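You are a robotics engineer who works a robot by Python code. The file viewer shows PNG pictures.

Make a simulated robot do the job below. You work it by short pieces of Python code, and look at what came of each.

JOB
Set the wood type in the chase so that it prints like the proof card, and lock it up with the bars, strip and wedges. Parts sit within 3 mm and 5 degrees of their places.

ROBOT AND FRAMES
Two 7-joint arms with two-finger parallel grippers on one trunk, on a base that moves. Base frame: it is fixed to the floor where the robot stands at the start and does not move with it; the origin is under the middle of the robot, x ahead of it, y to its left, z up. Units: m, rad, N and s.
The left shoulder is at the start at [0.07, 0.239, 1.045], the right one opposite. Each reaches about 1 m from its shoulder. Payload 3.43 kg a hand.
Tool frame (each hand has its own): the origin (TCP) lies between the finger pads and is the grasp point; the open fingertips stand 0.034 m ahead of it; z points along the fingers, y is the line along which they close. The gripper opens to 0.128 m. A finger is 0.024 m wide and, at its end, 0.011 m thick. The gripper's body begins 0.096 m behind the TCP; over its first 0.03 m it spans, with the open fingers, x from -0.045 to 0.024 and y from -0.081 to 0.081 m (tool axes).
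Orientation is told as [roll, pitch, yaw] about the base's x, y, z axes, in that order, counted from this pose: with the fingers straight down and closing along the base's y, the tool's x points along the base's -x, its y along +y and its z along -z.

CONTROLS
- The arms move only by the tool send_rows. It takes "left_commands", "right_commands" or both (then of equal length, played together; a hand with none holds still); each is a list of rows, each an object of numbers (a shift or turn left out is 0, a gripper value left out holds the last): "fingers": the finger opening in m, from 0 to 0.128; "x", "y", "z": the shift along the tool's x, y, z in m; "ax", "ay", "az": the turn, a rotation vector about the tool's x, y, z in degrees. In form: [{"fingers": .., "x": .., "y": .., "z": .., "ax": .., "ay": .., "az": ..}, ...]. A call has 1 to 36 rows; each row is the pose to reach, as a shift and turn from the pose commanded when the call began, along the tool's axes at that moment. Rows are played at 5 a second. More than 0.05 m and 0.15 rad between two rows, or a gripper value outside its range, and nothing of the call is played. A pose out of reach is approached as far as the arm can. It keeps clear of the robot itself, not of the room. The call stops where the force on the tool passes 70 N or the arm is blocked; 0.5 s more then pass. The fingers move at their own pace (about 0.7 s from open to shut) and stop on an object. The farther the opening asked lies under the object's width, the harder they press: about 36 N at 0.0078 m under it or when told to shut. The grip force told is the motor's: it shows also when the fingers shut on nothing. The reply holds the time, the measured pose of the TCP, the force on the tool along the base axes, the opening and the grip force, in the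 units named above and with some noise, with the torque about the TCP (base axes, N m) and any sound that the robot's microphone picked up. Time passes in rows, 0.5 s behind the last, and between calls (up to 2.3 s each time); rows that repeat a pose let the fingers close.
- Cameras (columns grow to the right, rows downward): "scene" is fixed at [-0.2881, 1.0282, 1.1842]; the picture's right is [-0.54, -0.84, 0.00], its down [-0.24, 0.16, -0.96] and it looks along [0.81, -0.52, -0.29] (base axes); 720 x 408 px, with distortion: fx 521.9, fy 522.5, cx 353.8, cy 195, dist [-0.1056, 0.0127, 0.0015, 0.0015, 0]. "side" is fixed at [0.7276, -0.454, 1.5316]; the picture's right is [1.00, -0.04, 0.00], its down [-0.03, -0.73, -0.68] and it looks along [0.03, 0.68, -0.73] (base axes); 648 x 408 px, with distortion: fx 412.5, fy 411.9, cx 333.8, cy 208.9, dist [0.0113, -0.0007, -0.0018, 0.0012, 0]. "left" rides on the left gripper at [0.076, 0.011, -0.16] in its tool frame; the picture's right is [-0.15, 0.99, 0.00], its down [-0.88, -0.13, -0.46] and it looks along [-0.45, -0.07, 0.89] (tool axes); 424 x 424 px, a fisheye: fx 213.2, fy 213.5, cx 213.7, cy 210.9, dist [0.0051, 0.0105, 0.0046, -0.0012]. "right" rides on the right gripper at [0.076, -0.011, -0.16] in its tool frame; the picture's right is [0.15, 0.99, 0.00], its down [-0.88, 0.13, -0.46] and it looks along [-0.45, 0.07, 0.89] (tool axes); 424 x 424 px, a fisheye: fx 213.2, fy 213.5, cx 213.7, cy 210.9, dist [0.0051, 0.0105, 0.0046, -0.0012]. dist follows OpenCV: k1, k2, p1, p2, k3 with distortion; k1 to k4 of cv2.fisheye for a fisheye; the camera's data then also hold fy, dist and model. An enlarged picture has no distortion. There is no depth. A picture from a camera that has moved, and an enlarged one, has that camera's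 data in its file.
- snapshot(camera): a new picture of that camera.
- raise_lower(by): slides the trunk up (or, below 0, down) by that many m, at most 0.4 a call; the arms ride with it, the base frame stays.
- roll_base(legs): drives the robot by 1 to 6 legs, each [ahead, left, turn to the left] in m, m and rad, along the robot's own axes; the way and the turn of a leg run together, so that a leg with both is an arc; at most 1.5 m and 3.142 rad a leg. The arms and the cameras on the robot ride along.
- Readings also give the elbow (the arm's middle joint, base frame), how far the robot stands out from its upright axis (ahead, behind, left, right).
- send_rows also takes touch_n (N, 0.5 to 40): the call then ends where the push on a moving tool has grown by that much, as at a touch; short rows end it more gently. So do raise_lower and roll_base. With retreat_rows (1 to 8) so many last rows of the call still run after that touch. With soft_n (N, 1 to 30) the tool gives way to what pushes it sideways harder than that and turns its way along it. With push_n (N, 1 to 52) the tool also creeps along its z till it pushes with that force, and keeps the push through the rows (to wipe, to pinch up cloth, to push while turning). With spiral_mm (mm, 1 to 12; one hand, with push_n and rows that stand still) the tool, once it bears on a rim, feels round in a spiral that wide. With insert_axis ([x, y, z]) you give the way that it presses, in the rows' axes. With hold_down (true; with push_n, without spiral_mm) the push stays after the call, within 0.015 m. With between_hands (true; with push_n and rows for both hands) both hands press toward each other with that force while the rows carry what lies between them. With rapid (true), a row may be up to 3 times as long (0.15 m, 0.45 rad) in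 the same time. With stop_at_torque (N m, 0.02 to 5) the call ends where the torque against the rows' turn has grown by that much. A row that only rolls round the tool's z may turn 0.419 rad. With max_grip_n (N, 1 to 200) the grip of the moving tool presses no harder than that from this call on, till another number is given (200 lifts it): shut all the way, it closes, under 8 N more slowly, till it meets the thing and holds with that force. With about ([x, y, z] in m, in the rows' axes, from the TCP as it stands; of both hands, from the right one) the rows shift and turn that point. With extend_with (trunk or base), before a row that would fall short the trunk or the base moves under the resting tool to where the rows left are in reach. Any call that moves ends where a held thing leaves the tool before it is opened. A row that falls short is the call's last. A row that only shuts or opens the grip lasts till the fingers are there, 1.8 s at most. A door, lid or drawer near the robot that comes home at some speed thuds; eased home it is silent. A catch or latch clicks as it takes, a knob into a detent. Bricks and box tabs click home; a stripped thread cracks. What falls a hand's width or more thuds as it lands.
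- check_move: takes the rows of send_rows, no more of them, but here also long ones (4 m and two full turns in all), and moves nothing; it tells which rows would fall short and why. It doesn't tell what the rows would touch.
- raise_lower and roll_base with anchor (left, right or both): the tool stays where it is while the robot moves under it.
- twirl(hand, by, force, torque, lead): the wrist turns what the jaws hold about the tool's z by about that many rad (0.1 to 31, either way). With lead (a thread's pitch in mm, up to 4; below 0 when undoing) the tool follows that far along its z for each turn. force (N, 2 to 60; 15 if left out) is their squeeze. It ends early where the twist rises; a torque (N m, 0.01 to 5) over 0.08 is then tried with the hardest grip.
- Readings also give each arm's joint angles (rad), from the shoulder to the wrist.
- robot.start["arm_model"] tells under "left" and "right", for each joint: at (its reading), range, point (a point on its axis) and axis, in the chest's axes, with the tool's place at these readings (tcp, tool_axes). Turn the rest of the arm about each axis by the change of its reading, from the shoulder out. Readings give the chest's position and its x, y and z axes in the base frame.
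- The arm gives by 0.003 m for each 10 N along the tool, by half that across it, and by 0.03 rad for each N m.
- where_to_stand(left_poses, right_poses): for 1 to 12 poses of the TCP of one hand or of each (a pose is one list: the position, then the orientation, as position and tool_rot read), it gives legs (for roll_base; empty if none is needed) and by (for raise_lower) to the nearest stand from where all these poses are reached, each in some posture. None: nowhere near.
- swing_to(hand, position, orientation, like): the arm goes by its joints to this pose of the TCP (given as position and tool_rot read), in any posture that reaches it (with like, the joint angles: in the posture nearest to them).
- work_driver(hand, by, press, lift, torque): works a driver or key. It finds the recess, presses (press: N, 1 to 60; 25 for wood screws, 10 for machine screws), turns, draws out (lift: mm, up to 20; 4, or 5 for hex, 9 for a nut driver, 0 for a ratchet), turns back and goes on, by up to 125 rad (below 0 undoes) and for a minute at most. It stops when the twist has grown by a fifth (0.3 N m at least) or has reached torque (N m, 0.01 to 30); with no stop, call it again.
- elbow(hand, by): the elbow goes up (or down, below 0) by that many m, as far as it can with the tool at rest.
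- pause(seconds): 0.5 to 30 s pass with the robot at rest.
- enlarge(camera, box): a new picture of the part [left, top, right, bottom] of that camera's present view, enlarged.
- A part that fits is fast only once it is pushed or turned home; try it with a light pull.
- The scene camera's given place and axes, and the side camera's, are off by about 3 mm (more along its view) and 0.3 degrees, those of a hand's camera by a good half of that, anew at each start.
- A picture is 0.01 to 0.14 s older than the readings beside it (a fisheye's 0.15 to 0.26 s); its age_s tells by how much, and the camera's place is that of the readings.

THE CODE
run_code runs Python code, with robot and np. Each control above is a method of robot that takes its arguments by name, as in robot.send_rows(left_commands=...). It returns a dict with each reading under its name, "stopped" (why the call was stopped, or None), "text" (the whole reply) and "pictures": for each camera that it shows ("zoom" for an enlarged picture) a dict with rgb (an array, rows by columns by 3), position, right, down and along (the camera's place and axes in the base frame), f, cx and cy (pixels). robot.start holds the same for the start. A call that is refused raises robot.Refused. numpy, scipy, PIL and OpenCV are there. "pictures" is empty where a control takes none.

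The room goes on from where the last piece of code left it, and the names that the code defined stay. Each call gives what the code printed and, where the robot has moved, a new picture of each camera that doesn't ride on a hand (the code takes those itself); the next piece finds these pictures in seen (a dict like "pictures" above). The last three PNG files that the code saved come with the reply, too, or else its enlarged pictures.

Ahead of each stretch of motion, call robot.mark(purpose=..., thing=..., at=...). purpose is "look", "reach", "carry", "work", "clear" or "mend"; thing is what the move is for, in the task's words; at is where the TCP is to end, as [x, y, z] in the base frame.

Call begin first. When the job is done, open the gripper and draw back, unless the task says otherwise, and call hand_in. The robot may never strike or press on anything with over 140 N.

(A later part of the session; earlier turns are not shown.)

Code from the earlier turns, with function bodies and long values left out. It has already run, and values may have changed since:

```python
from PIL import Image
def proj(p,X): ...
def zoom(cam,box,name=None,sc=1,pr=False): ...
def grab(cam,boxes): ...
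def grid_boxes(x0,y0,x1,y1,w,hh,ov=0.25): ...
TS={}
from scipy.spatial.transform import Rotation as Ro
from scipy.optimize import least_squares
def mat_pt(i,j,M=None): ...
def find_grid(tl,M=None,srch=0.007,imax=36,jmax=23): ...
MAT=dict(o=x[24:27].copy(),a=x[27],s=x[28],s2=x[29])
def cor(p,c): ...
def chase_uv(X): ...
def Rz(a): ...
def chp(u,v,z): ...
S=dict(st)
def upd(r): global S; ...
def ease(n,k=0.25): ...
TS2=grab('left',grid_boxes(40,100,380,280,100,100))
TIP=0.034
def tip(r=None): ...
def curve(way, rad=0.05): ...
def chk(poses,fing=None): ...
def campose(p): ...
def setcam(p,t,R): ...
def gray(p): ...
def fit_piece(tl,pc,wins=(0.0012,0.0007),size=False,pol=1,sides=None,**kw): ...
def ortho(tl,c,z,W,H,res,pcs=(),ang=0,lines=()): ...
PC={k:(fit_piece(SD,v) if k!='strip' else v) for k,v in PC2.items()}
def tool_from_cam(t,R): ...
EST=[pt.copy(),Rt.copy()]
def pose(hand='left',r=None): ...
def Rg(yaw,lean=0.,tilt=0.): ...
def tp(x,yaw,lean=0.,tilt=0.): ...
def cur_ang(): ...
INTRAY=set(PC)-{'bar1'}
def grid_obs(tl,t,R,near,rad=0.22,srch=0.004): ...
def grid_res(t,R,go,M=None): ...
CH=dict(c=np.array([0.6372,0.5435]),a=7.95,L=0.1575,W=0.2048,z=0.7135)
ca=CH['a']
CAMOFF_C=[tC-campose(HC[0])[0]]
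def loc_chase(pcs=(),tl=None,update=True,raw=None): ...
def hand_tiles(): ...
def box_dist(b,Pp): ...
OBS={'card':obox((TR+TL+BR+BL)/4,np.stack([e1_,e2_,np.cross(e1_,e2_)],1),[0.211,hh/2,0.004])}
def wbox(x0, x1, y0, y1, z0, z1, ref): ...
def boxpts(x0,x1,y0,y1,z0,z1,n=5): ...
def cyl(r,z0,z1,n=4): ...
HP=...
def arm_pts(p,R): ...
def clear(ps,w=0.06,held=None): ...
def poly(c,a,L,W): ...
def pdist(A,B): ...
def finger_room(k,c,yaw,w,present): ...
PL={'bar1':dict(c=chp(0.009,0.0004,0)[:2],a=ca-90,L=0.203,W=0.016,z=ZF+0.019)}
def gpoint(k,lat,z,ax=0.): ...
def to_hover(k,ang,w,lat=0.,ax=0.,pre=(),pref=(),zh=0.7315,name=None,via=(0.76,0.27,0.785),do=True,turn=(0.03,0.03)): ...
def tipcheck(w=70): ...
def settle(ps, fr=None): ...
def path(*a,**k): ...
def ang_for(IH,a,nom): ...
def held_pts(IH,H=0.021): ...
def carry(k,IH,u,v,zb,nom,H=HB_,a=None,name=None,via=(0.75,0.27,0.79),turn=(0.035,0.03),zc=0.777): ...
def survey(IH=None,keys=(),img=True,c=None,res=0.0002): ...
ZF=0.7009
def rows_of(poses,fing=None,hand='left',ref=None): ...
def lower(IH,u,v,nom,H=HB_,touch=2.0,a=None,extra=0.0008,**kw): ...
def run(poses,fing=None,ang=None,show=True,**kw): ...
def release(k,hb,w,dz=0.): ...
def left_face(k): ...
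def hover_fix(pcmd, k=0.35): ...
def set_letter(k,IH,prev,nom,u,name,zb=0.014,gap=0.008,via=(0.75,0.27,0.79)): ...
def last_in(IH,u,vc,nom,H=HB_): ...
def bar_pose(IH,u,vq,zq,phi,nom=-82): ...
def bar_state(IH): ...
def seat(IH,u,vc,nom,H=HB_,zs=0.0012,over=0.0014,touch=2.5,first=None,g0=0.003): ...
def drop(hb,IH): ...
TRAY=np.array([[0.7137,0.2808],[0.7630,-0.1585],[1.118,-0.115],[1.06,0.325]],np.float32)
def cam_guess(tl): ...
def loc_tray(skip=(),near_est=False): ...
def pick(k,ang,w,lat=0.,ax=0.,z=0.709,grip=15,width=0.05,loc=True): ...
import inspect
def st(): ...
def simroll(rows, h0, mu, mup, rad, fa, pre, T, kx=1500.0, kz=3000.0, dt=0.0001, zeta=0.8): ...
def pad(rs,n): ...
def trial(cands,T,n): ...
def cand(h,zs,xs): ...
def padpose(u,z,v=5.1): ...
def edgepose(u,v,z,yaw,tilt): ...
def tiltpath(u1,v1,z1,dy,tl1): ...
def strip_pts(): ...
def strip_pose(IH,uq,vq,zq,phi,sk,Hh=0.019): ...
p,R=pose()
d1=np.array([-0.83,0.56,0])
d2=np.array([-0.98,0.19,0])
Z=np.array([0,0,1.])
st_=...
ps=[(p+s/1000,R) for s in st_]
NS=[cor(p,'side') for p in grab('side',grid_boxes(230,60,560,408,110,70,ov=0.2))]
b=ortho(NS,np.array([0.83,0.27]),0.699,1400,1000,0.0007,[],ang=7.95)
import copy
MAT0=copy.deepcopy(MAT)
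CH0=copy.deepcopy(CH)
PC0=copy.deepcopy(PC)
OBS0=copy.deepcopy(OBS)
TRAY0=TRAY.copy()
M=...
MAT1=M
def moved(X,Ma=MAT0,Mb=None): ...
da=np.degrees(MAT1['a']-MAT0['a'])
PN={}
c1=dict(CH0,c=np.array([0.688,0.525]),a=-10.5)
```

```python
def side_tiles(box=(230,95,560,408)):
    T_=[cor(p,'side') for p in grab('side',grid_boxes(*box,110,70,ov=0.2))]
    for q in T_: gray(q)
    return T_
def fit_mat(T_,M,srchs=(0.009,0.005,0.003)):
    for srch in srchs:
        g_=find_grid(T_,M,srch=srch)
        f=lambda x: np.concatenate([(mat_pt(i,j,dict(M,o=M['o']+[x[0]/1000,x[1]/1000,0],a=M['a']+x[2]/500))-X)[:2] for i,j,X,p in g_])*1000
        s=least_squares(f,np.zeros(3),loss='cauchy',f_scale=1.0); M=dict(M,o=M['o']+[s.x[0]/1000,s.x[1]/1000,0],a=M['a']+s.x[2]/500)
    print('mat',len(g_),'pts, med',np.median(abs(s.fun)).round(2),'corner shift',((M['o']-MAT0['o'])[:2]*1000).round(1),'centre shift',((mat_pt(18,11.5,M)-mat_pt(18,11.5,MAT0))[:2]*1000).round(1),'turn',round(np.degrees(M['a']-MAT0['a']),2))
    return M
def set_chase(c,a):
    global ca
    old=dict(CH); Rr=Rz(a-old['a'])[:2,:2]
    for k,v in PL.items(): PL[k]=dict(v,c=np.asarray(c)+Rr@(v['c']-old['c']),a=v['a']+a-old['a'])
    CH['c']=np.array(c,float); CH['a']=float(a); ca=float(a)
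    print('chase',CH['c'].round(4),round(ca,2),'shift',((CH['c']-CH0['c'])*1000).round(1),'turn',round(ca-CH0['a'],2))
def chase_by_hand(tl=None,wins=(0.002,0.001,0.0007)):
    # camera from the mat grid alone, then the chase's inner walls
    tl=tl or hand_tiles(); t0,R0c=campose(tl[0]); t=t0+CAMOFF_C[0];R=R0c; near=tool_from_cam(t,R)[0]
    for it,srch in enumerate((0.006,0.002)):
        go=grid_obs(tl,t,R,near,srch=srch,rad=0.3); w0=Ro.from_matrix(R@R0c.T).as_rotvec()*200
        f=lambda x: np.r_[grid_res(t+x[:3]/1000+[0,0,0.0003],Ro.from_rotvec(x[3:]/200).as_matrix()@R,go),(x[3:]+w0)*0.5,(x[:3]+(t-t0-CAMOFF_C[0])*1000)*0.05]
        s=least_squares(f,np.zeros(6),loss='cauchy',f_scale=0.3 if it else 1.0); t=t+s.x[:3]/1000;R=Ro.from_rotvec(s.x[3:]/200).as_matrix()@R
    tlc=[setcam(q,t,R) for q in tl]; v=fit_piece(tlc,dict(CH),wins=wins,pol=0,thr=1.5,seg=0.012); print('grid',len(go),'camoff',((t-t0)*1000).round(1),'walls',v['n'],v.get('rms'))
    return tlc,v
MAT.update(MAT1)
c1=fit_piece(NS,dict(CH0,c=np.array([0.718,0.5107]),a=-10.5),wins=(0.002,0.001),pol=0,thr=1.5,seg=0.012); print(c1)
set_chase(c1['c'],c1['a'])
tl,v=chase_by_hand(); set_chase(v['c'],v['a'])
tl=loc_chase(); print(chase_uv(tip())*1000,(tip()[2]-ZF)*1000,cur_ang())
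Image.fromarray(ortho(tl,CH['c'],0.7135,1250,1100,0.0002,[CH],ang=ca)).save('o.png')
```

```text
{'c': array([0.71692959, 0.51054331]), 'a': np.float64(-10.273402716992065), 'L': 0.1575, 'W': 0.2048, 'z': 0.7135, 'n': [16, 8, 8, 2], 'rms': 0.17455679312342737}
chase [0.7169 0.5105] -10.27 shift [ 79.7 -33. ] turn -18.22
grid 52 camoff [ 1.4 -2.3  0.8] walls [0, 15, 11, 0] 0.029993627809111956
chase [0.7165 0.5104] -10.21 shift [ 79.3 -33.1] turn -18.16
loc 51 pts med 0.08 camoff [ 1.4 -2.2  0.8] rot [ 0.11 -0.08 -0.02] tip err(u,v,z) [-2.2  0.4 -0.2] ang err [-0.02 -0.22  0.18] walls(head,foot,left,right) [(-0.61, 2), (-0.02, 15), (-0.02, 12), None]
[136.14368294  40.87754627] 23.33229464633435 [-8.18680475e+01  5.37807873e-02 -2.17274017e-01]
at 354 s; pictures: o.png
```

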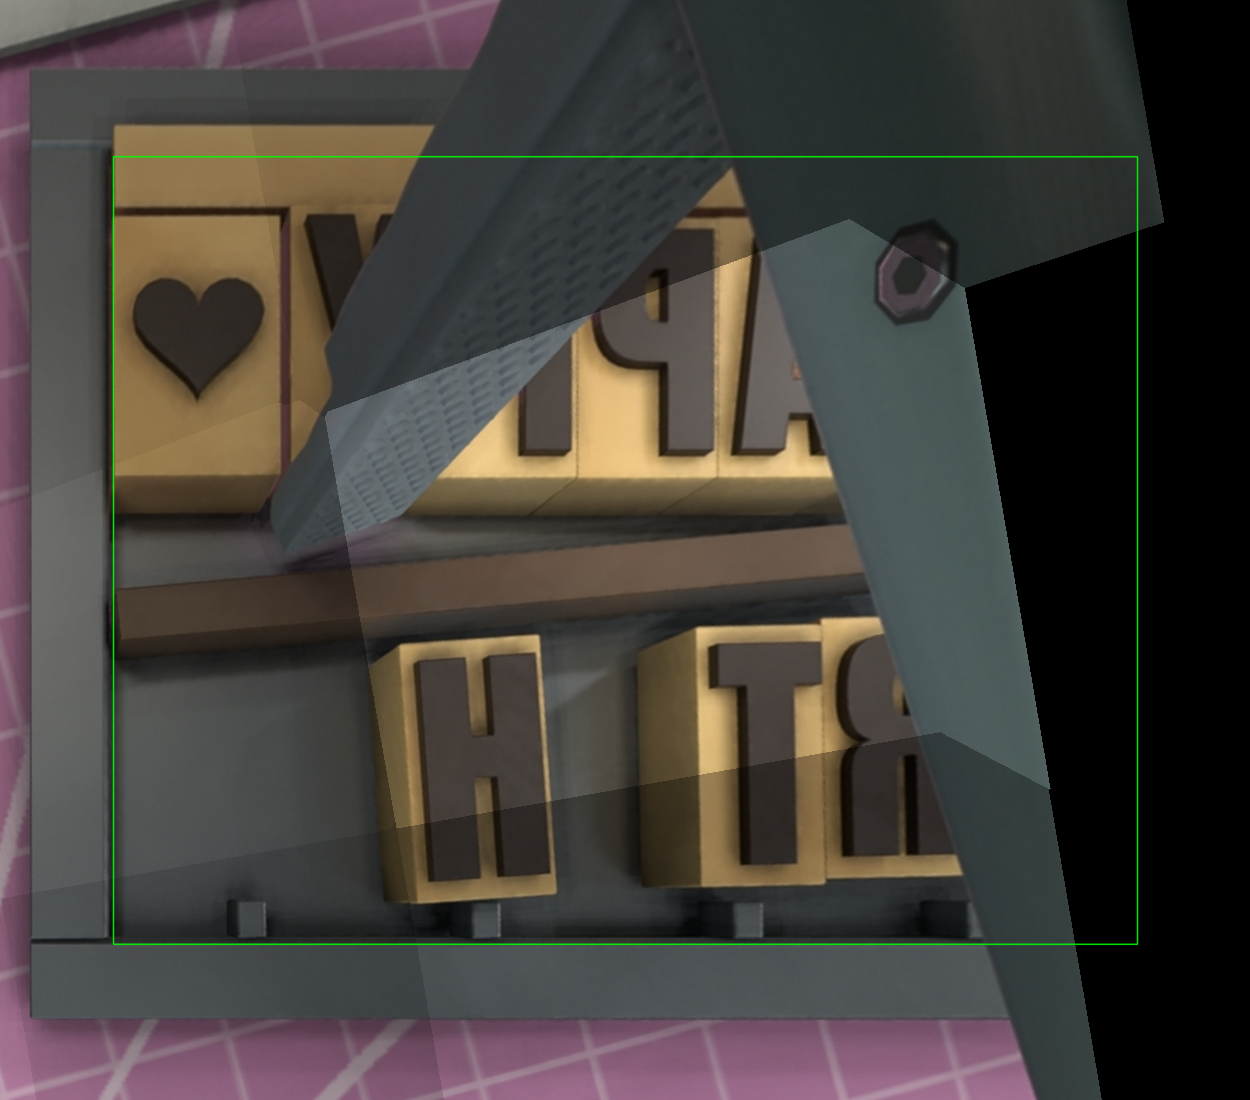

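```python
angC=[ca-90,0,0]; t0=tip(); g=chp(0.161,0.0745,ZF+0.030)
up=[(pose()[0]+[0,0,d],pose()[1]) for d in (0.004,0.013,0.022)]
p0=pose(); EST[0],EST[1]=up[-1]
ps,fr=path([np.r_[t0[:2],0.750],np.r_[g[:2],0.750],g],angC,rad=0.012,turn=(0.003,0.01),slow0=0.4); EST[0],EST[1]=p0
allp=up+ps; fing=[None]*5+[0.033]*(len(allp)-5); print(len(allp),[round((p[0][2]-TIP-ZF)*1000) for p in allp])
t=chk(allp,fing); assert t.startswith('every row')
robot.mark(purpose='mend',thing='chase',at=ps[-1][0].tolist())
r=run(allp,fing,ang=angC,max_grip_n=200)
pc=EST[0].copy(); tl=loc_chase(); hover_fix(pc); print(chase_uv(tip())*1000,(tip()[2]-ZF)*1000,cur_ang())
Image.fromarray(ortho(tl,CH['c'],0.7135,1250,1100,0.0002,[CH],ang=ca)).save('o.png')
```

```text
9 [27, 36, 45, 49, 49, 41, 32, 30, 30]
9 rows: every row is in reach
t355.6 stop=- F [0.4, 0.1, -0.5] w 0.0331 g 0.1 q [-33, 136, -59, 97, 19, 32, 5] el [0.58 0.41 1.27]
loc 45 pts med 0.09 camoff [ 1.1 -1.1  1.5] rot [-0.09 -0.23 -0.07] tip err(u,v,z) [2.6 0.9 2.2] ang err [-0.18  0.21 -0.2 ] walls(head,foot,left,right) [(0.21, 1), (-0.06, 12), (0.14, 7), None]
[162.69558514  75.02270599] 31.45392805468572 [-100.40514122    0.21801695    0.16925942]
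at 356 s; pictures: scene, side, o.png
```

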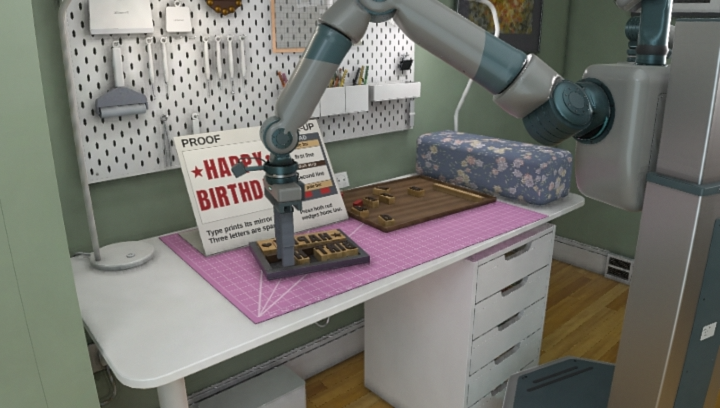

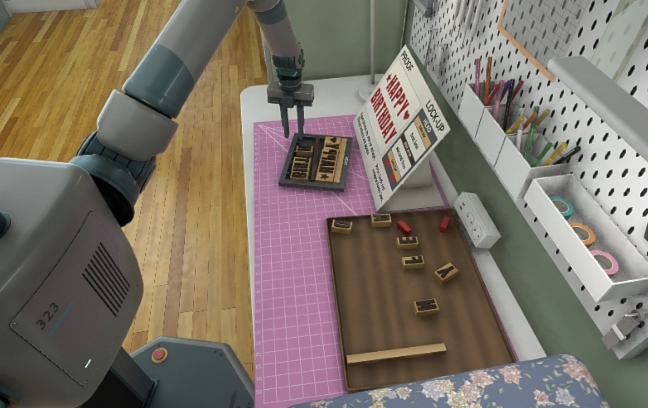

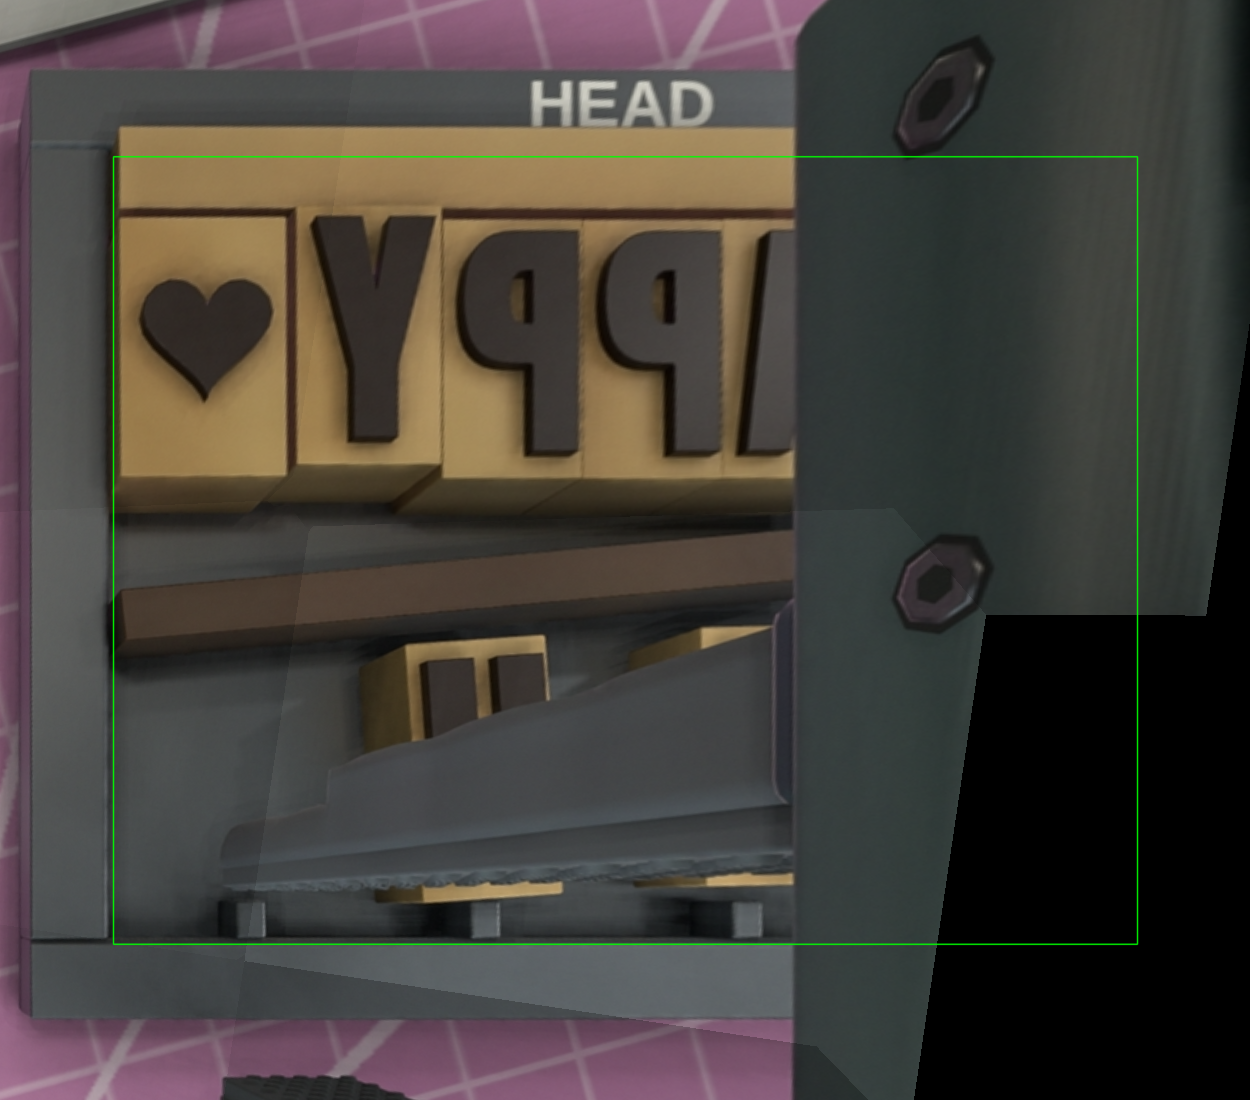

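```python
g=chp(0.161,0.0745,ZF+0.0035); t0=tip()
pts=[np.r_[g[:2],t0[2]-0.002]]+[np.r_[g[:2],t0[2]-0.002+(g[2]-t0[2]+0.002)*s] for s in ease(5)]
ps=[tp(q,*angC) for q in pts]
robot.mark(purpose='mend',thing='chase',at=ps[-1][0].tolist())
r=run(ps+[ps[-1]],ang=angC,touch_n=3); assert not r['stopped']
r=run([pose()],0.0,max_grip_n=36); assert 0.020<r['left_grip_width']<0.026
tl=loc_chase(); print(chase_uv(tip())*1000,(tip()[2]-ZF)*1000,cur_ang())
CH1=copy.deepcopy(CH); P1=pose()
def pull_pose(s,dz=0.):
    da=(CH0['a']-CH1['a'])*s; c=CH1['c']+(CH0['c']-CH1['c'])*s; Rr=Rz(da)
    return (np.r_[c,0]+Rr@(P1[0]-np.r_[CH1['c'],0])+[0,0,dz],Rr@P1[1])
print(robot.check_move(left_commands=rows_of([pull_pose(s) for s in np.linspace(0.1,1.1,11)]))['text'])
robot.mark(purpose='mend',thing='chase',at=pull_pose(1)[0].tolist())
r=run([pull_pose(s) for s in (0.015,0.05,0.095,0.145,0.195,0.245,0.29,0.325,0.34,0.34)]); cur_ang()
NS=side_tiles(); 
Image.fromarray(ortho(NS,np.array([0.80,0.27]),MAT0['o'][2],1500,1000,0.0007,[],ang=7.95,lines=[(mat_pt(0,0,M),mat_pt(36,0,M)) for M in (MAT0,MAT1)]+[(mat_pt(0,0,M),mat_pt(0,8,M)) for M in (MAT0,MAT1)])).save('new.png')
```

```text
t357.4 stop=- F [-0.1, -0.2, 0.2] w 0.0331 g 0.1 q [-35, 133, -56, 97, 19, 28, 6] el [0.58 0.42 1.25]
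t357.9 stop=- F [1.74, -0.17, 0.37] w 0.0236 g 35.9 q [-35, 133, -56, 97, 19, 28, 6] el [0.59 0.42 1.25]
loc 44 pts med 0.09 camoff [ 0.5 -1.2 -0.7] rot [ 0.16 -0.08 -0.07] tip err(u,v,z) [-0.5 -0.8 -1.6] ang err [ 0.29  0.04 -0.07] walls(head,foot,left,right) [None, (0.02, 10), (0.1, 11), None]
[160.53922867  73.68596962] 1.8832664939749666 [-1.00280158e+02 -2.73551828e-01  9.19859970e-02]
every row is in reach
t360.5 stop=- F [7.1, -3.4, -0.3] w 0.0242 g 36.0 q [-32, 132, -61, 100, 22, 26, 3] el [0.56 0.43 1.26]
at 361 s; pictures: scene, side, new.png
```

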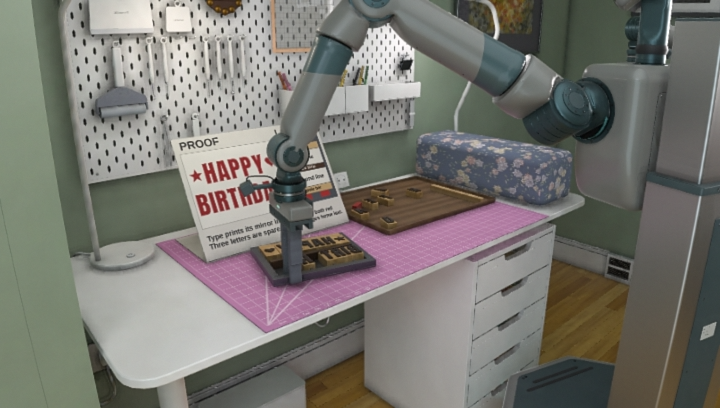

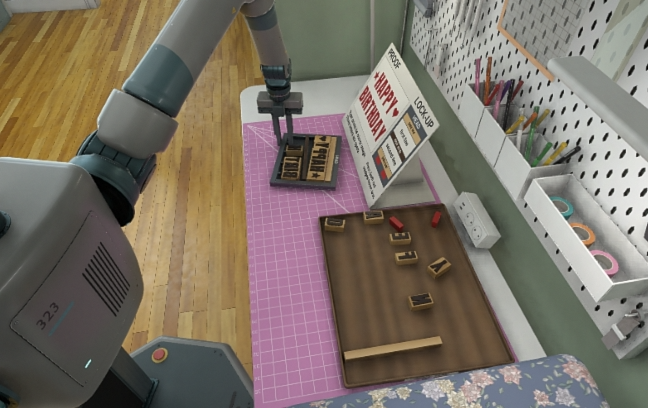

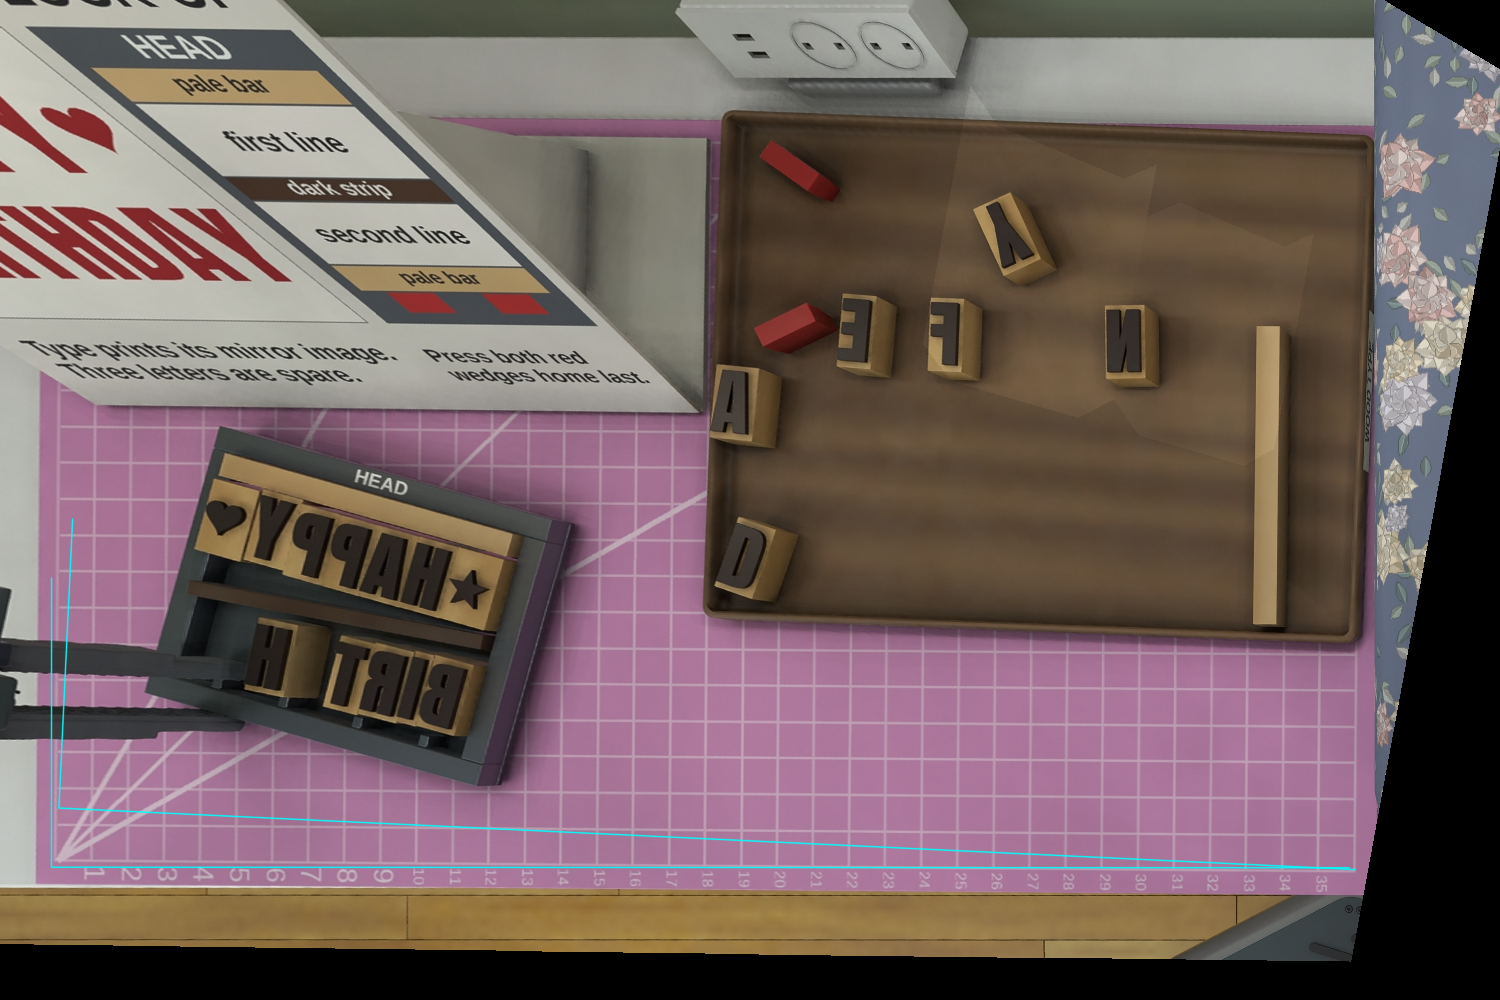

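```python
M=fit_mat(NS,dict(MAT0,o=MAT0['o']+[0.006,-0.0045,0],a=MAT0['a']-np.radians(0.45))); MAT.update(M)
cg=dict(CH,c=CH1['c']+(CH0['c']-CH1['c'])*0.33,a=CH1['a']+3.3)
c1=fit_piece(NS,cg,wins=(0.004,0.002,0.001),pol=0,thr=1.5,seg=0.012); print(c1)
Image.fromarray(ortho(NS,cg['c'],0.7135,1200,1100,0.00025,[c1,dict(CH0,col=(255,255,0))],ang=7.95)).save('o2.png')
pr,Rr_=pose('right'); print(pr,S['right_tool_rot'],S['right_joint angles'],S['right_elbow'])
def rpath(pr,Rr_,way,yaw1,n):
    X,ss=curve([pr]+way,0.12); y0=np.degrees(S['right_tool_rot'][2]); out=[]
    v=np.minimum(np.minimum(0.25+ss/0.10,0.2+(ss[-1]-ss)/0.10),1); tt=np.r_[0,np.cumsum(np.diff(ss)/v[1:])]
    for s in np.arange(1,n+1)/n:
        i=min(np.searchsorted(tt,s*tt[-1]),len(ss)-1); f=ss[i]/ss[-1]; out.append((X[i],Rg(y0+(yaw1-y0)*f)))
    return out
RP=rpath(pr,Rr_,[np.array([0.58,-0.15,0.93]),np.array([0.61,0.20,0.83]),np.array([0.61,0.20,0.739])],25,21)
print(max(np.linalg.norm(RP[i+1][0]-RP[i][0]) for i in range(len(RP)-1)))
print(robot.check_move(right_commands=rows_of(RP+[(RP[-1][0]-[0,0,0.015],RP[-1][1])],hand='right'))['text'])
```

```text
mat 191 pts, med 0.13 corner shift [ 4.8 -2.4] centre shift [ 1.6 -5.1] turn -0.45
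{'c': array([0.6890877 , 0.52518847]), 'a': np.float64(-7.7304865704742305), 'L': 0.1575, 'W': 0.2048, 'z': 0.7135, 'n': [17, 0, 1, 8], 'rms': 0.14533376941107315}
[ 0.5162 -0.4517  0.9822] [0.002, 0.004, -0.168] [1.997, 1.168, -1.335, 2.506, -0.951, 1.785, -1.712] [0.3885, -0.7534, 1.1304]
0.04339089016844919
right hand would fall short: row 2, 3, 4, 5, 16, 17, 18, 19, 20, 21, 22 (row 2: joint 4 at its end (1 is at the shoulder); short by 0.02 m and 0.017 rad; no clear posture reaches the last pose from here; it does with the base 0.0 m ahead and 0.1 to the left; it does with the tool turned by [0.471, 0.227, 0.0] rad about the base axes; with extend_with the robot looks for a place from which the rows are in reach)
at 361 s; pictures: scene, side, o2.png
```

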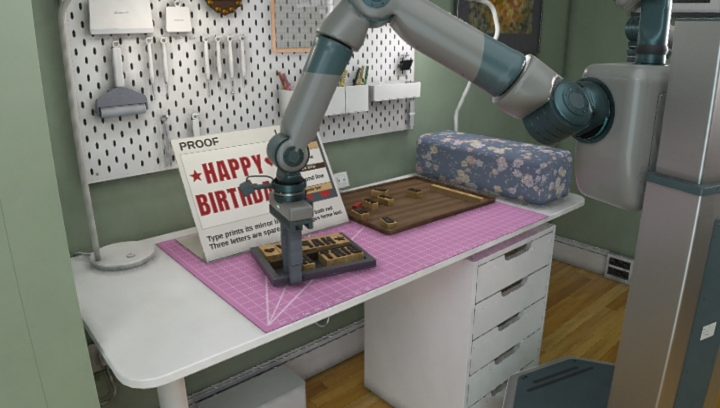

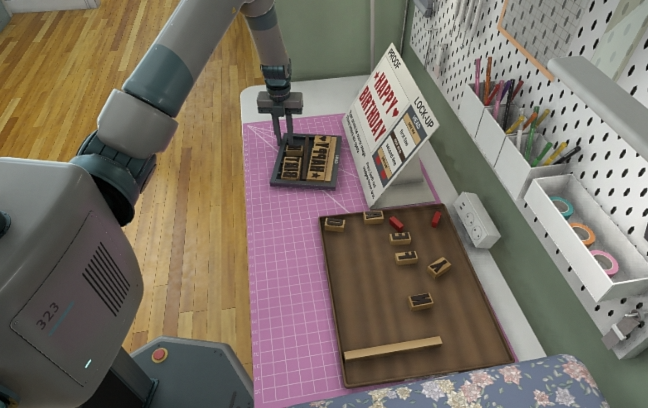

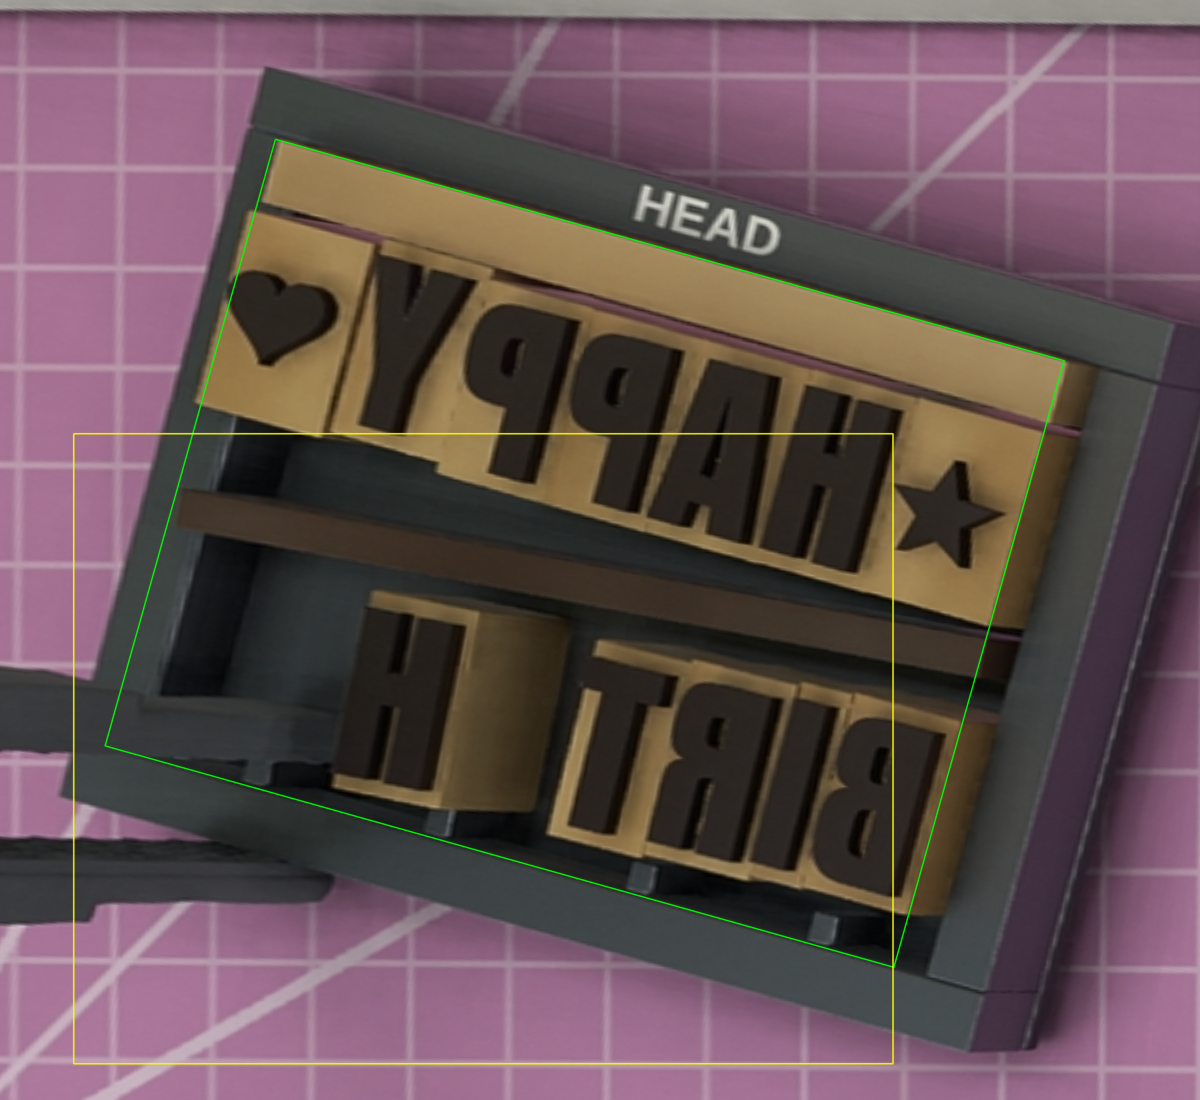

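```python
def rpath(pr,way,a1,n):
    X,ss=curve([pr]+way,0.12); a0=np.array([np.degrees(S['right_tool_rot'][2]),0,0]); out=[]
    v=np.minimum(np.minimum(0.25+ss/0.10,0.2+(ss[-1]-ss)/0.10),1); tt=np.r_[0,np.cumsum(np.diff(ss)/v[1:])]
    for s in np.arange(1,n+1)/n:
        i=min(np.searchsorted(tt,s*tt[-1]),len(ss)-1); f=min(ss[i]/(ss[-1]-0.05),1); out.append((X[i],Rg(*(a0+(np.array(a1)-a0)*f))))
    return out
for (x,y,a1) in [(0.62,0.14,(20,0,0)),(0.62,0.08,(20,0,0)),(0.62,0.02,(20,0,0)),(0.63,0.2,(80,15,0)),(0.63,0.2,(80,-15,0))]:
    RP=rpath(pr,[np.array([0.62,-0.42,0.99]),np.array([0.63,-0.12,0.93]),np.array([x,y,0.83]),np.array([x,y,0.739])],a1,24)
    print((x,y,a1),RP[-1][1][:,2].round(2),robot.check_move(right_commands=rows_of(RP+[(RP[-1][0]-[0,0,0.015],RP[-1][1])],hand='right'))['text'][:200])
```

```text
(0.62, 0.14, (20, 0, 0)) [ 0.  0. -1.] right hand would fall short: row 20, 21, 22, 23, 24, 25 (row 20: joint 2 at its end (1 is at the shoulder); short by 0.013 m and 0.017 rad; no clear posture reaches the last pose from here; it does wi
(0.62, 0.08, (20, 0, 0)) [ 0.  0. -1.] every row is in reach
(0.62, 0.02, (20, 0, 0)) [ 0.  0. -1.] every row is in reach
(0.63, 0.2, (80, 15, 0)) [ 0.04  0.25 -0.97] right hand would fall short: row 20, 21, 22, 23, 24, 25 (row 20: joint 2 at its end (1 is at the shoulder); short by 0.01 m and 0.017 rad; no clear posture reaches the last pose from here; it does wit
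(0.63, 0.2, (80, -15, 0)) [-0.04 -0.25 -0.97] right hand would fall short: row 18, 19, 20, 21, 22, 23, 24, 25 (row 18: joint 2 at its end (1 is at the shoulder); short by 0.041 m and 0.087 rad; no clear posture reaches the last pose from here; it
at 361 s; pictures: scene, side
```

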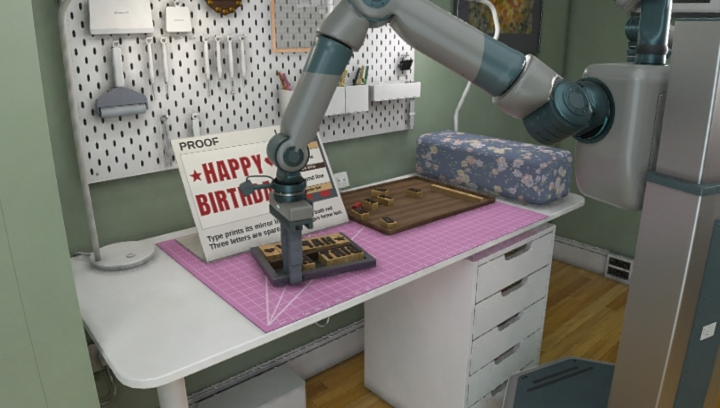

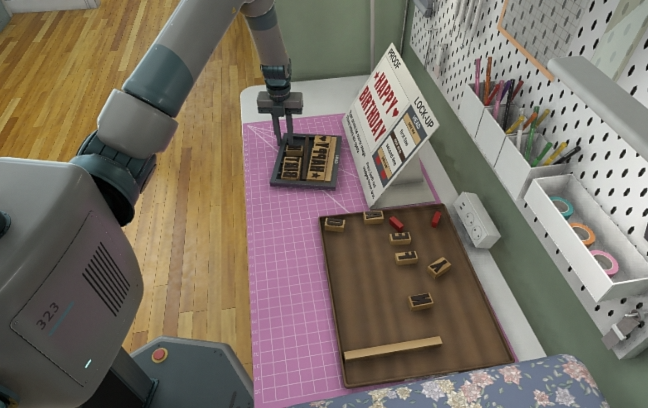

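```python
for (x,y) in [(0.66,0.12),(0.65,0.10),(0.63,0.08)]:
    RP=rpath(pr,[np.array([0.61,-0.42,0.99]),np.array([0.62,-0.12,0.94]),np.array([x,y,0.83]),np.array([x,y,0.740])],(12,0,0),22)
    t=robot.check_move(right_commands=rows_of(RP+[(RP[-1][0]-[0,0,0.02],RP[-1][1])],hand='right'))['text']; print(x,y,t[:100])
    if t.startswith('every row'): break
dm=min(box_dist(OBS['cover'],p+np.vstack([HP,boxpts(-.013,.013,-.082,.082,-.096,.034,3)])@R.T).min() for p,R in RP); print('cover clearance',dm, max(np.linalg.norm(RP[i+1][0]-RP[i][0]) for i in range(len(RP)-1)))
assert t.startswith('every row') and dm>0.03
robot.mark(purpose='mend',thing='mat',at=[x,y,0.7295])
r=upd(robot.send_rows(right_commands=rows_of(RP,hand='right'))); print(r['stopped'],r['right_position'],r['right_wrist_force'],r['right_elbow'],r['left_wrist_force'])
zoom('side',[230,200,400,380],'z2.png',2)
```

```text
0.66 0.12 every row is in reach
cover clearance 0.056248405518703894 0.0393258738125744
None [0.6596, 0.1171, 0.7409] [0.4, -0.1, 0.0] [0.6892, -0.2172, 1.033] [6.7, -4.9, 0.6]
at 366 s; pictures: scene, side, z2.png
```

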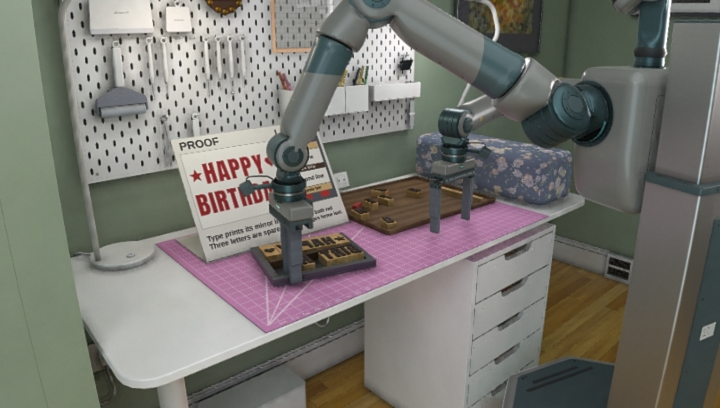

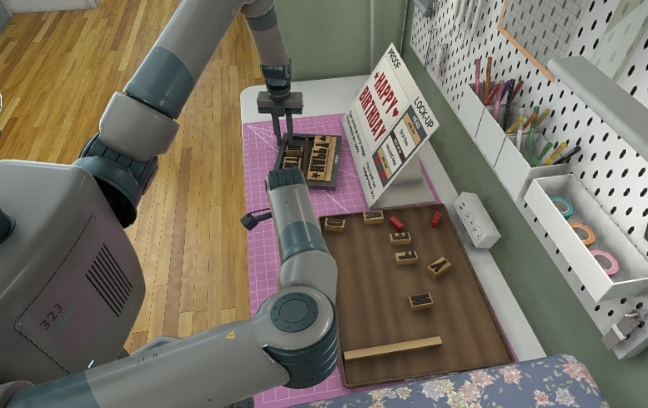

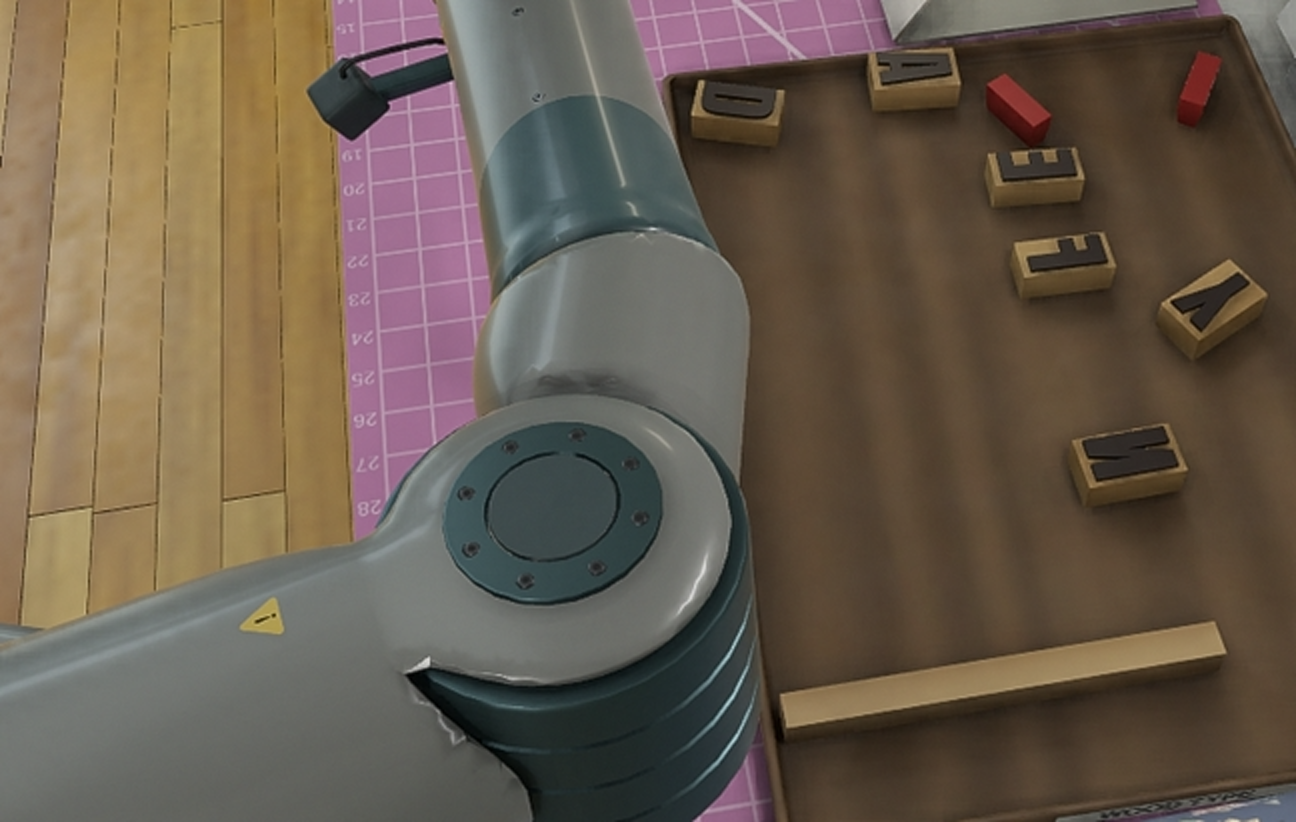

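```python
robot.mark(purpose='mend',thing='mat',at=[0.66,0.12,0.7295])
r=upd(robot.send_rows(right_commands=[dict(z=z) for z in (0.004,0.008,0.011,0.0135,0.016,0.018)],touch_n=5)); print(r['stopped'],r['right_position'],r['right_wrist_force'])
r=upd(robot.send_rows(right_commands=[dict(z=0.0)]*4,push_n=32,hold_down=True)); print(r['text'])
```

```text
stopped in row 6 (right hand): the force on the tool changed by as much as was asked; the commanded pose now lies on the row's line, as far along as the tool got [0.6594, 0.119, 0.7274] [-0.2, -0.6, 0.3]
t: 368.9
left_position: [0.6168, 0.6017, 0.7328]
left_tool_rot: [0.008, 0.002, -1.67]
left_wrist_force: [1.7, 3.0, 0.4]
left_mean force: [1.89, 1.16, 0.24]
left_torque: [0.0, 0.03, -0.33]
left_grip_width: 0.024
left_finger_force: 35.4
left_joint angles: [-0.552, 2.325, -1.066, 1.758, 0.375, 0.466, 0.073]
left_elbow: [0.5694, 0.4253, 1.2579]
right_position: [0.6594, 0.1192, 0.7274]
right_tool_rot: [0.0, 0.0, 0.209]
right_wrist_force: [-2.6, -3.6, 32.5]
right_mean force: [-0.74, -1.33, 20.04]
right_still pressing with: 32
right_torque: [-0.18, 0.03, 0.01]
right_grip_width: 0.1276
right_finger_force: 0.0
right_joint angles: [1.538, -0.407, -1.737, 1.517, -1.595, 1.415, -1.59]
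right_elbow: [0.6874, -0.2161, 1.0148]
right joints allow a turn about the tool's z of: [4.538, -1.396]
trunk travel left (down, up): [-0.518, 0.422]
robot x, y, heading: [0.2494, -0.1037, -0.169]
stands out: [0.52, 0.299, 0.854, 0.316]
chest position: [0.2514, -0.0993, 1.0336]
chest axes: [[0.986, -0.1669, -0.0013], [0.1669, 0.986, -0.002], [0.0016, 0.0017, 1.0]]
at 369 s; pictures: scene, side
```

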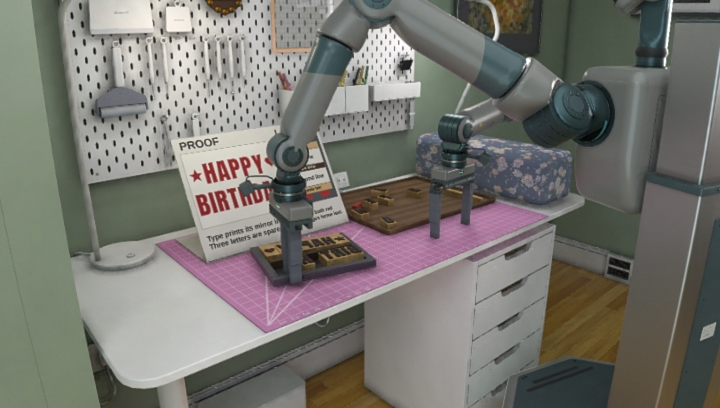

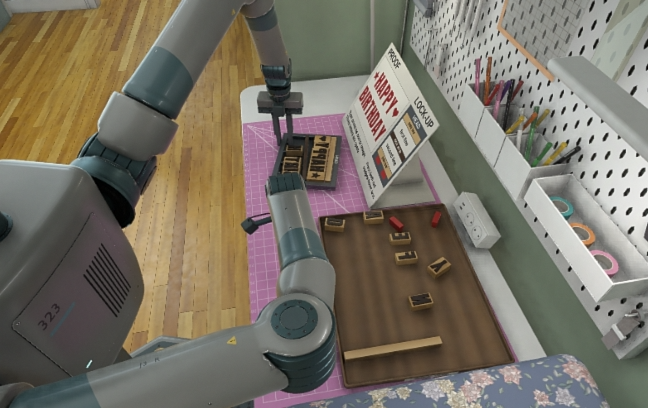

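```python
robot.mark(purpose='mend',thing='chase',at=pull_pose(1)[0].tolist())
r=run([pull_pose(s,dz) for s,dz in [(0.355,0.001),(0.39,0.002),(0.435,0.0022),(0.485,0.0022),(0.535,0.0022),(0.585,0.0022),(0.63,0.0022),(0.66,0.0022),(0.67,0.0022)]]); cur_ang()
print(r['left_torque'],r['right_wrist_force'],r['left_tool_rot'])
NS=side_tiles((230,95,450,235))
Image.fromarray(ortho(NS,np.array([0.72,0.53]),MAT0['o'][2],1200,1100,0.0005,[dict(CH0,col=(255,255,0))],ang=7.95,lines=[(mat_pt(0,0,M),mat_pt(36,0,M)) for M in (MAT0,)]+[(mat_pt(0,0,M),mat_pt(0,8,M)) for M in (MAT0,)])).save('new.png')
M=fit_mat(NS,MAT)
```

```text
t371.0 stop=- F [11.2, -6.5, -2.7] w 0.0238 g 36.1 q [-28, 132, -66, 103, 23, 26, 5] el [0.55 0.44 1.26]
[-0.24, -0.07, -0.38] [-4.1, -1.7, 32.2] [0.013, -0.013, -1.569]
mat 73 pts, med 0.16 corner shift [ 1.7 -2.4] centre shift [-0.3 -4.1] turn -0.27
at 371 s; pictures: scene, side, new.png
```

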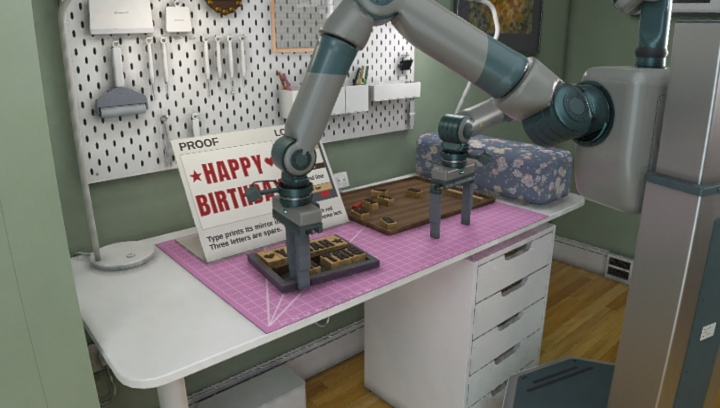

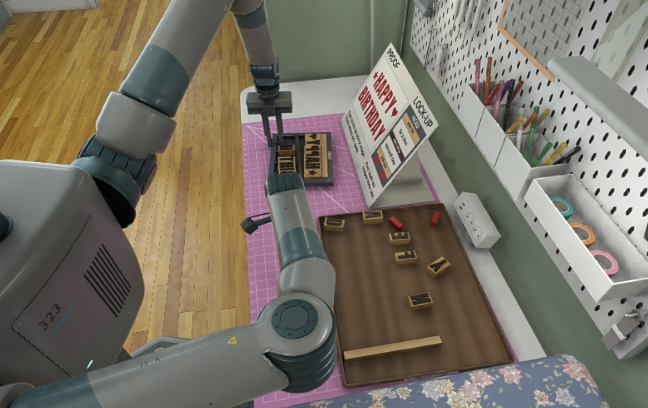

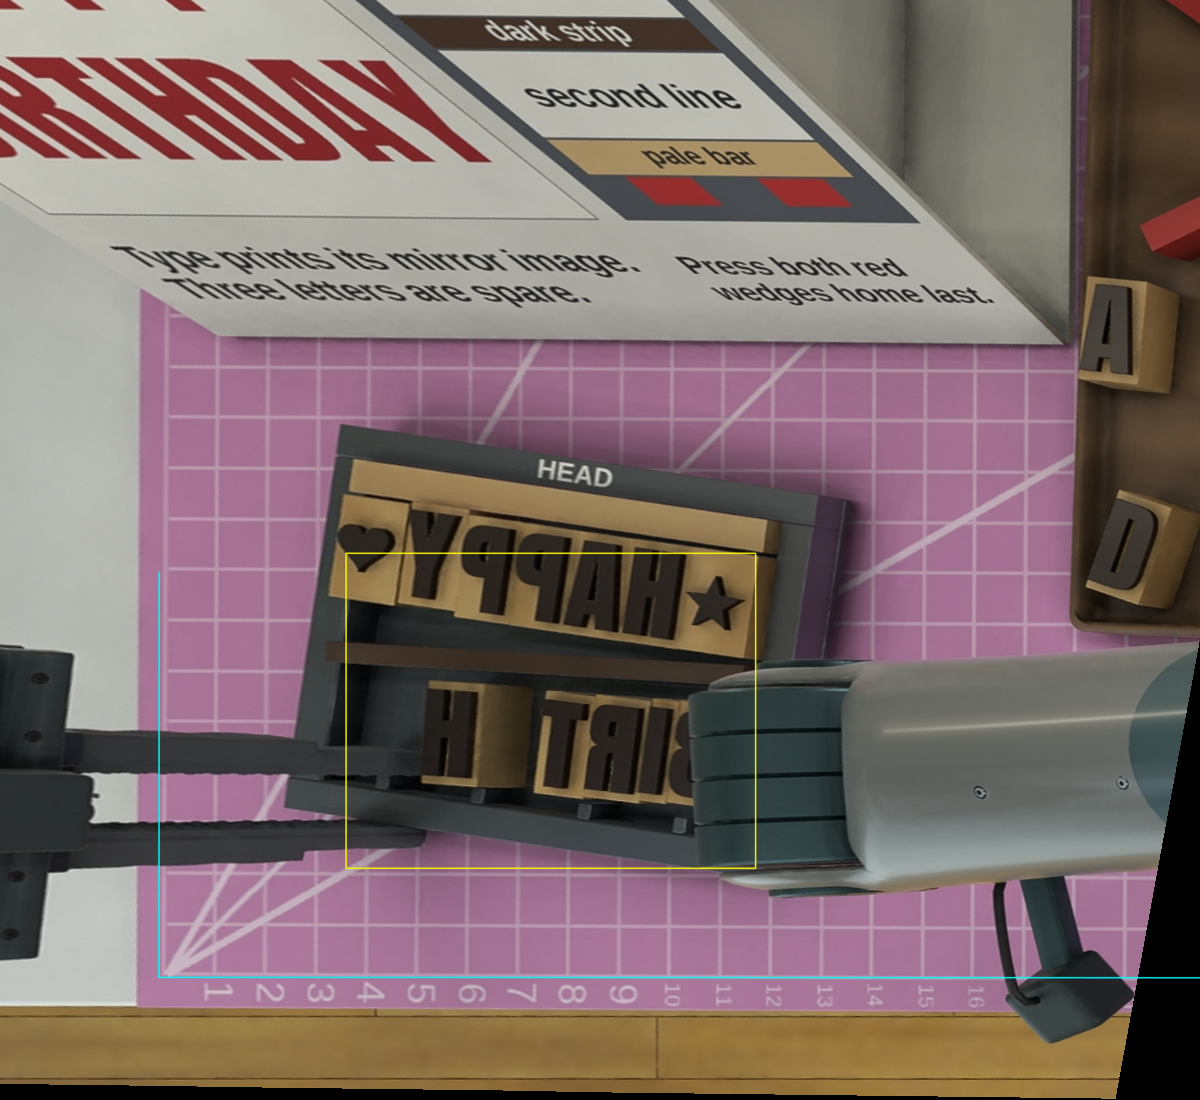

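```python
def pp(s,dz,ex):
    p,R=pull_pose(s,dz); return (p,Rz(ex)@R)
r=run([pp(*x) for x in [(0.69,0.0022,0.1),(0.735,0.0022,0.2),(0.79,0.0022,0.4),(0.85,0.0022,0.6),(0.91,0.0022,0.8),(0.97,0.0022,1.0),(1.02,0.0022,1.1),(1.055,0.0022,1.1),(1.06,0.002,1.1),(1.03,0.001,0.5),(1.0,0.0003,0),(1.0,0.0003,0)]]); cur_ang()
print(r['left_torque'],r['right_wrist_force'],r['left_tool_rot'])
NS=side_tiles((230,95,450,235))
M=fit_mat(NS,M); MAT.update(M)
Image.fromarray(ortho(NS,np.array([0.68,0.53]),0.7135,1200,1100,0.0004,[dict(CH0,col=(255,255,0))],ang=7.95)).save('new.png')
```

```text
t373.5 stop=- F [-0.2, -7.2, 0.3] w 0.0238 g 36.0 q [-24, 131, -71, 105, 26, 25, 7] el [0.53 0.44 1.27]
[-0.23, -0.02, 0.49] [-3.5, -0.6, 31.3] [0.005, -0.016, -1.432]
mat 80 pts, med 0.14 corner shift [-0.8 -2.5] centre shift [-1.6 -3.2] turn -0.12
at 374 s; pictures: scene, side, new.png
```

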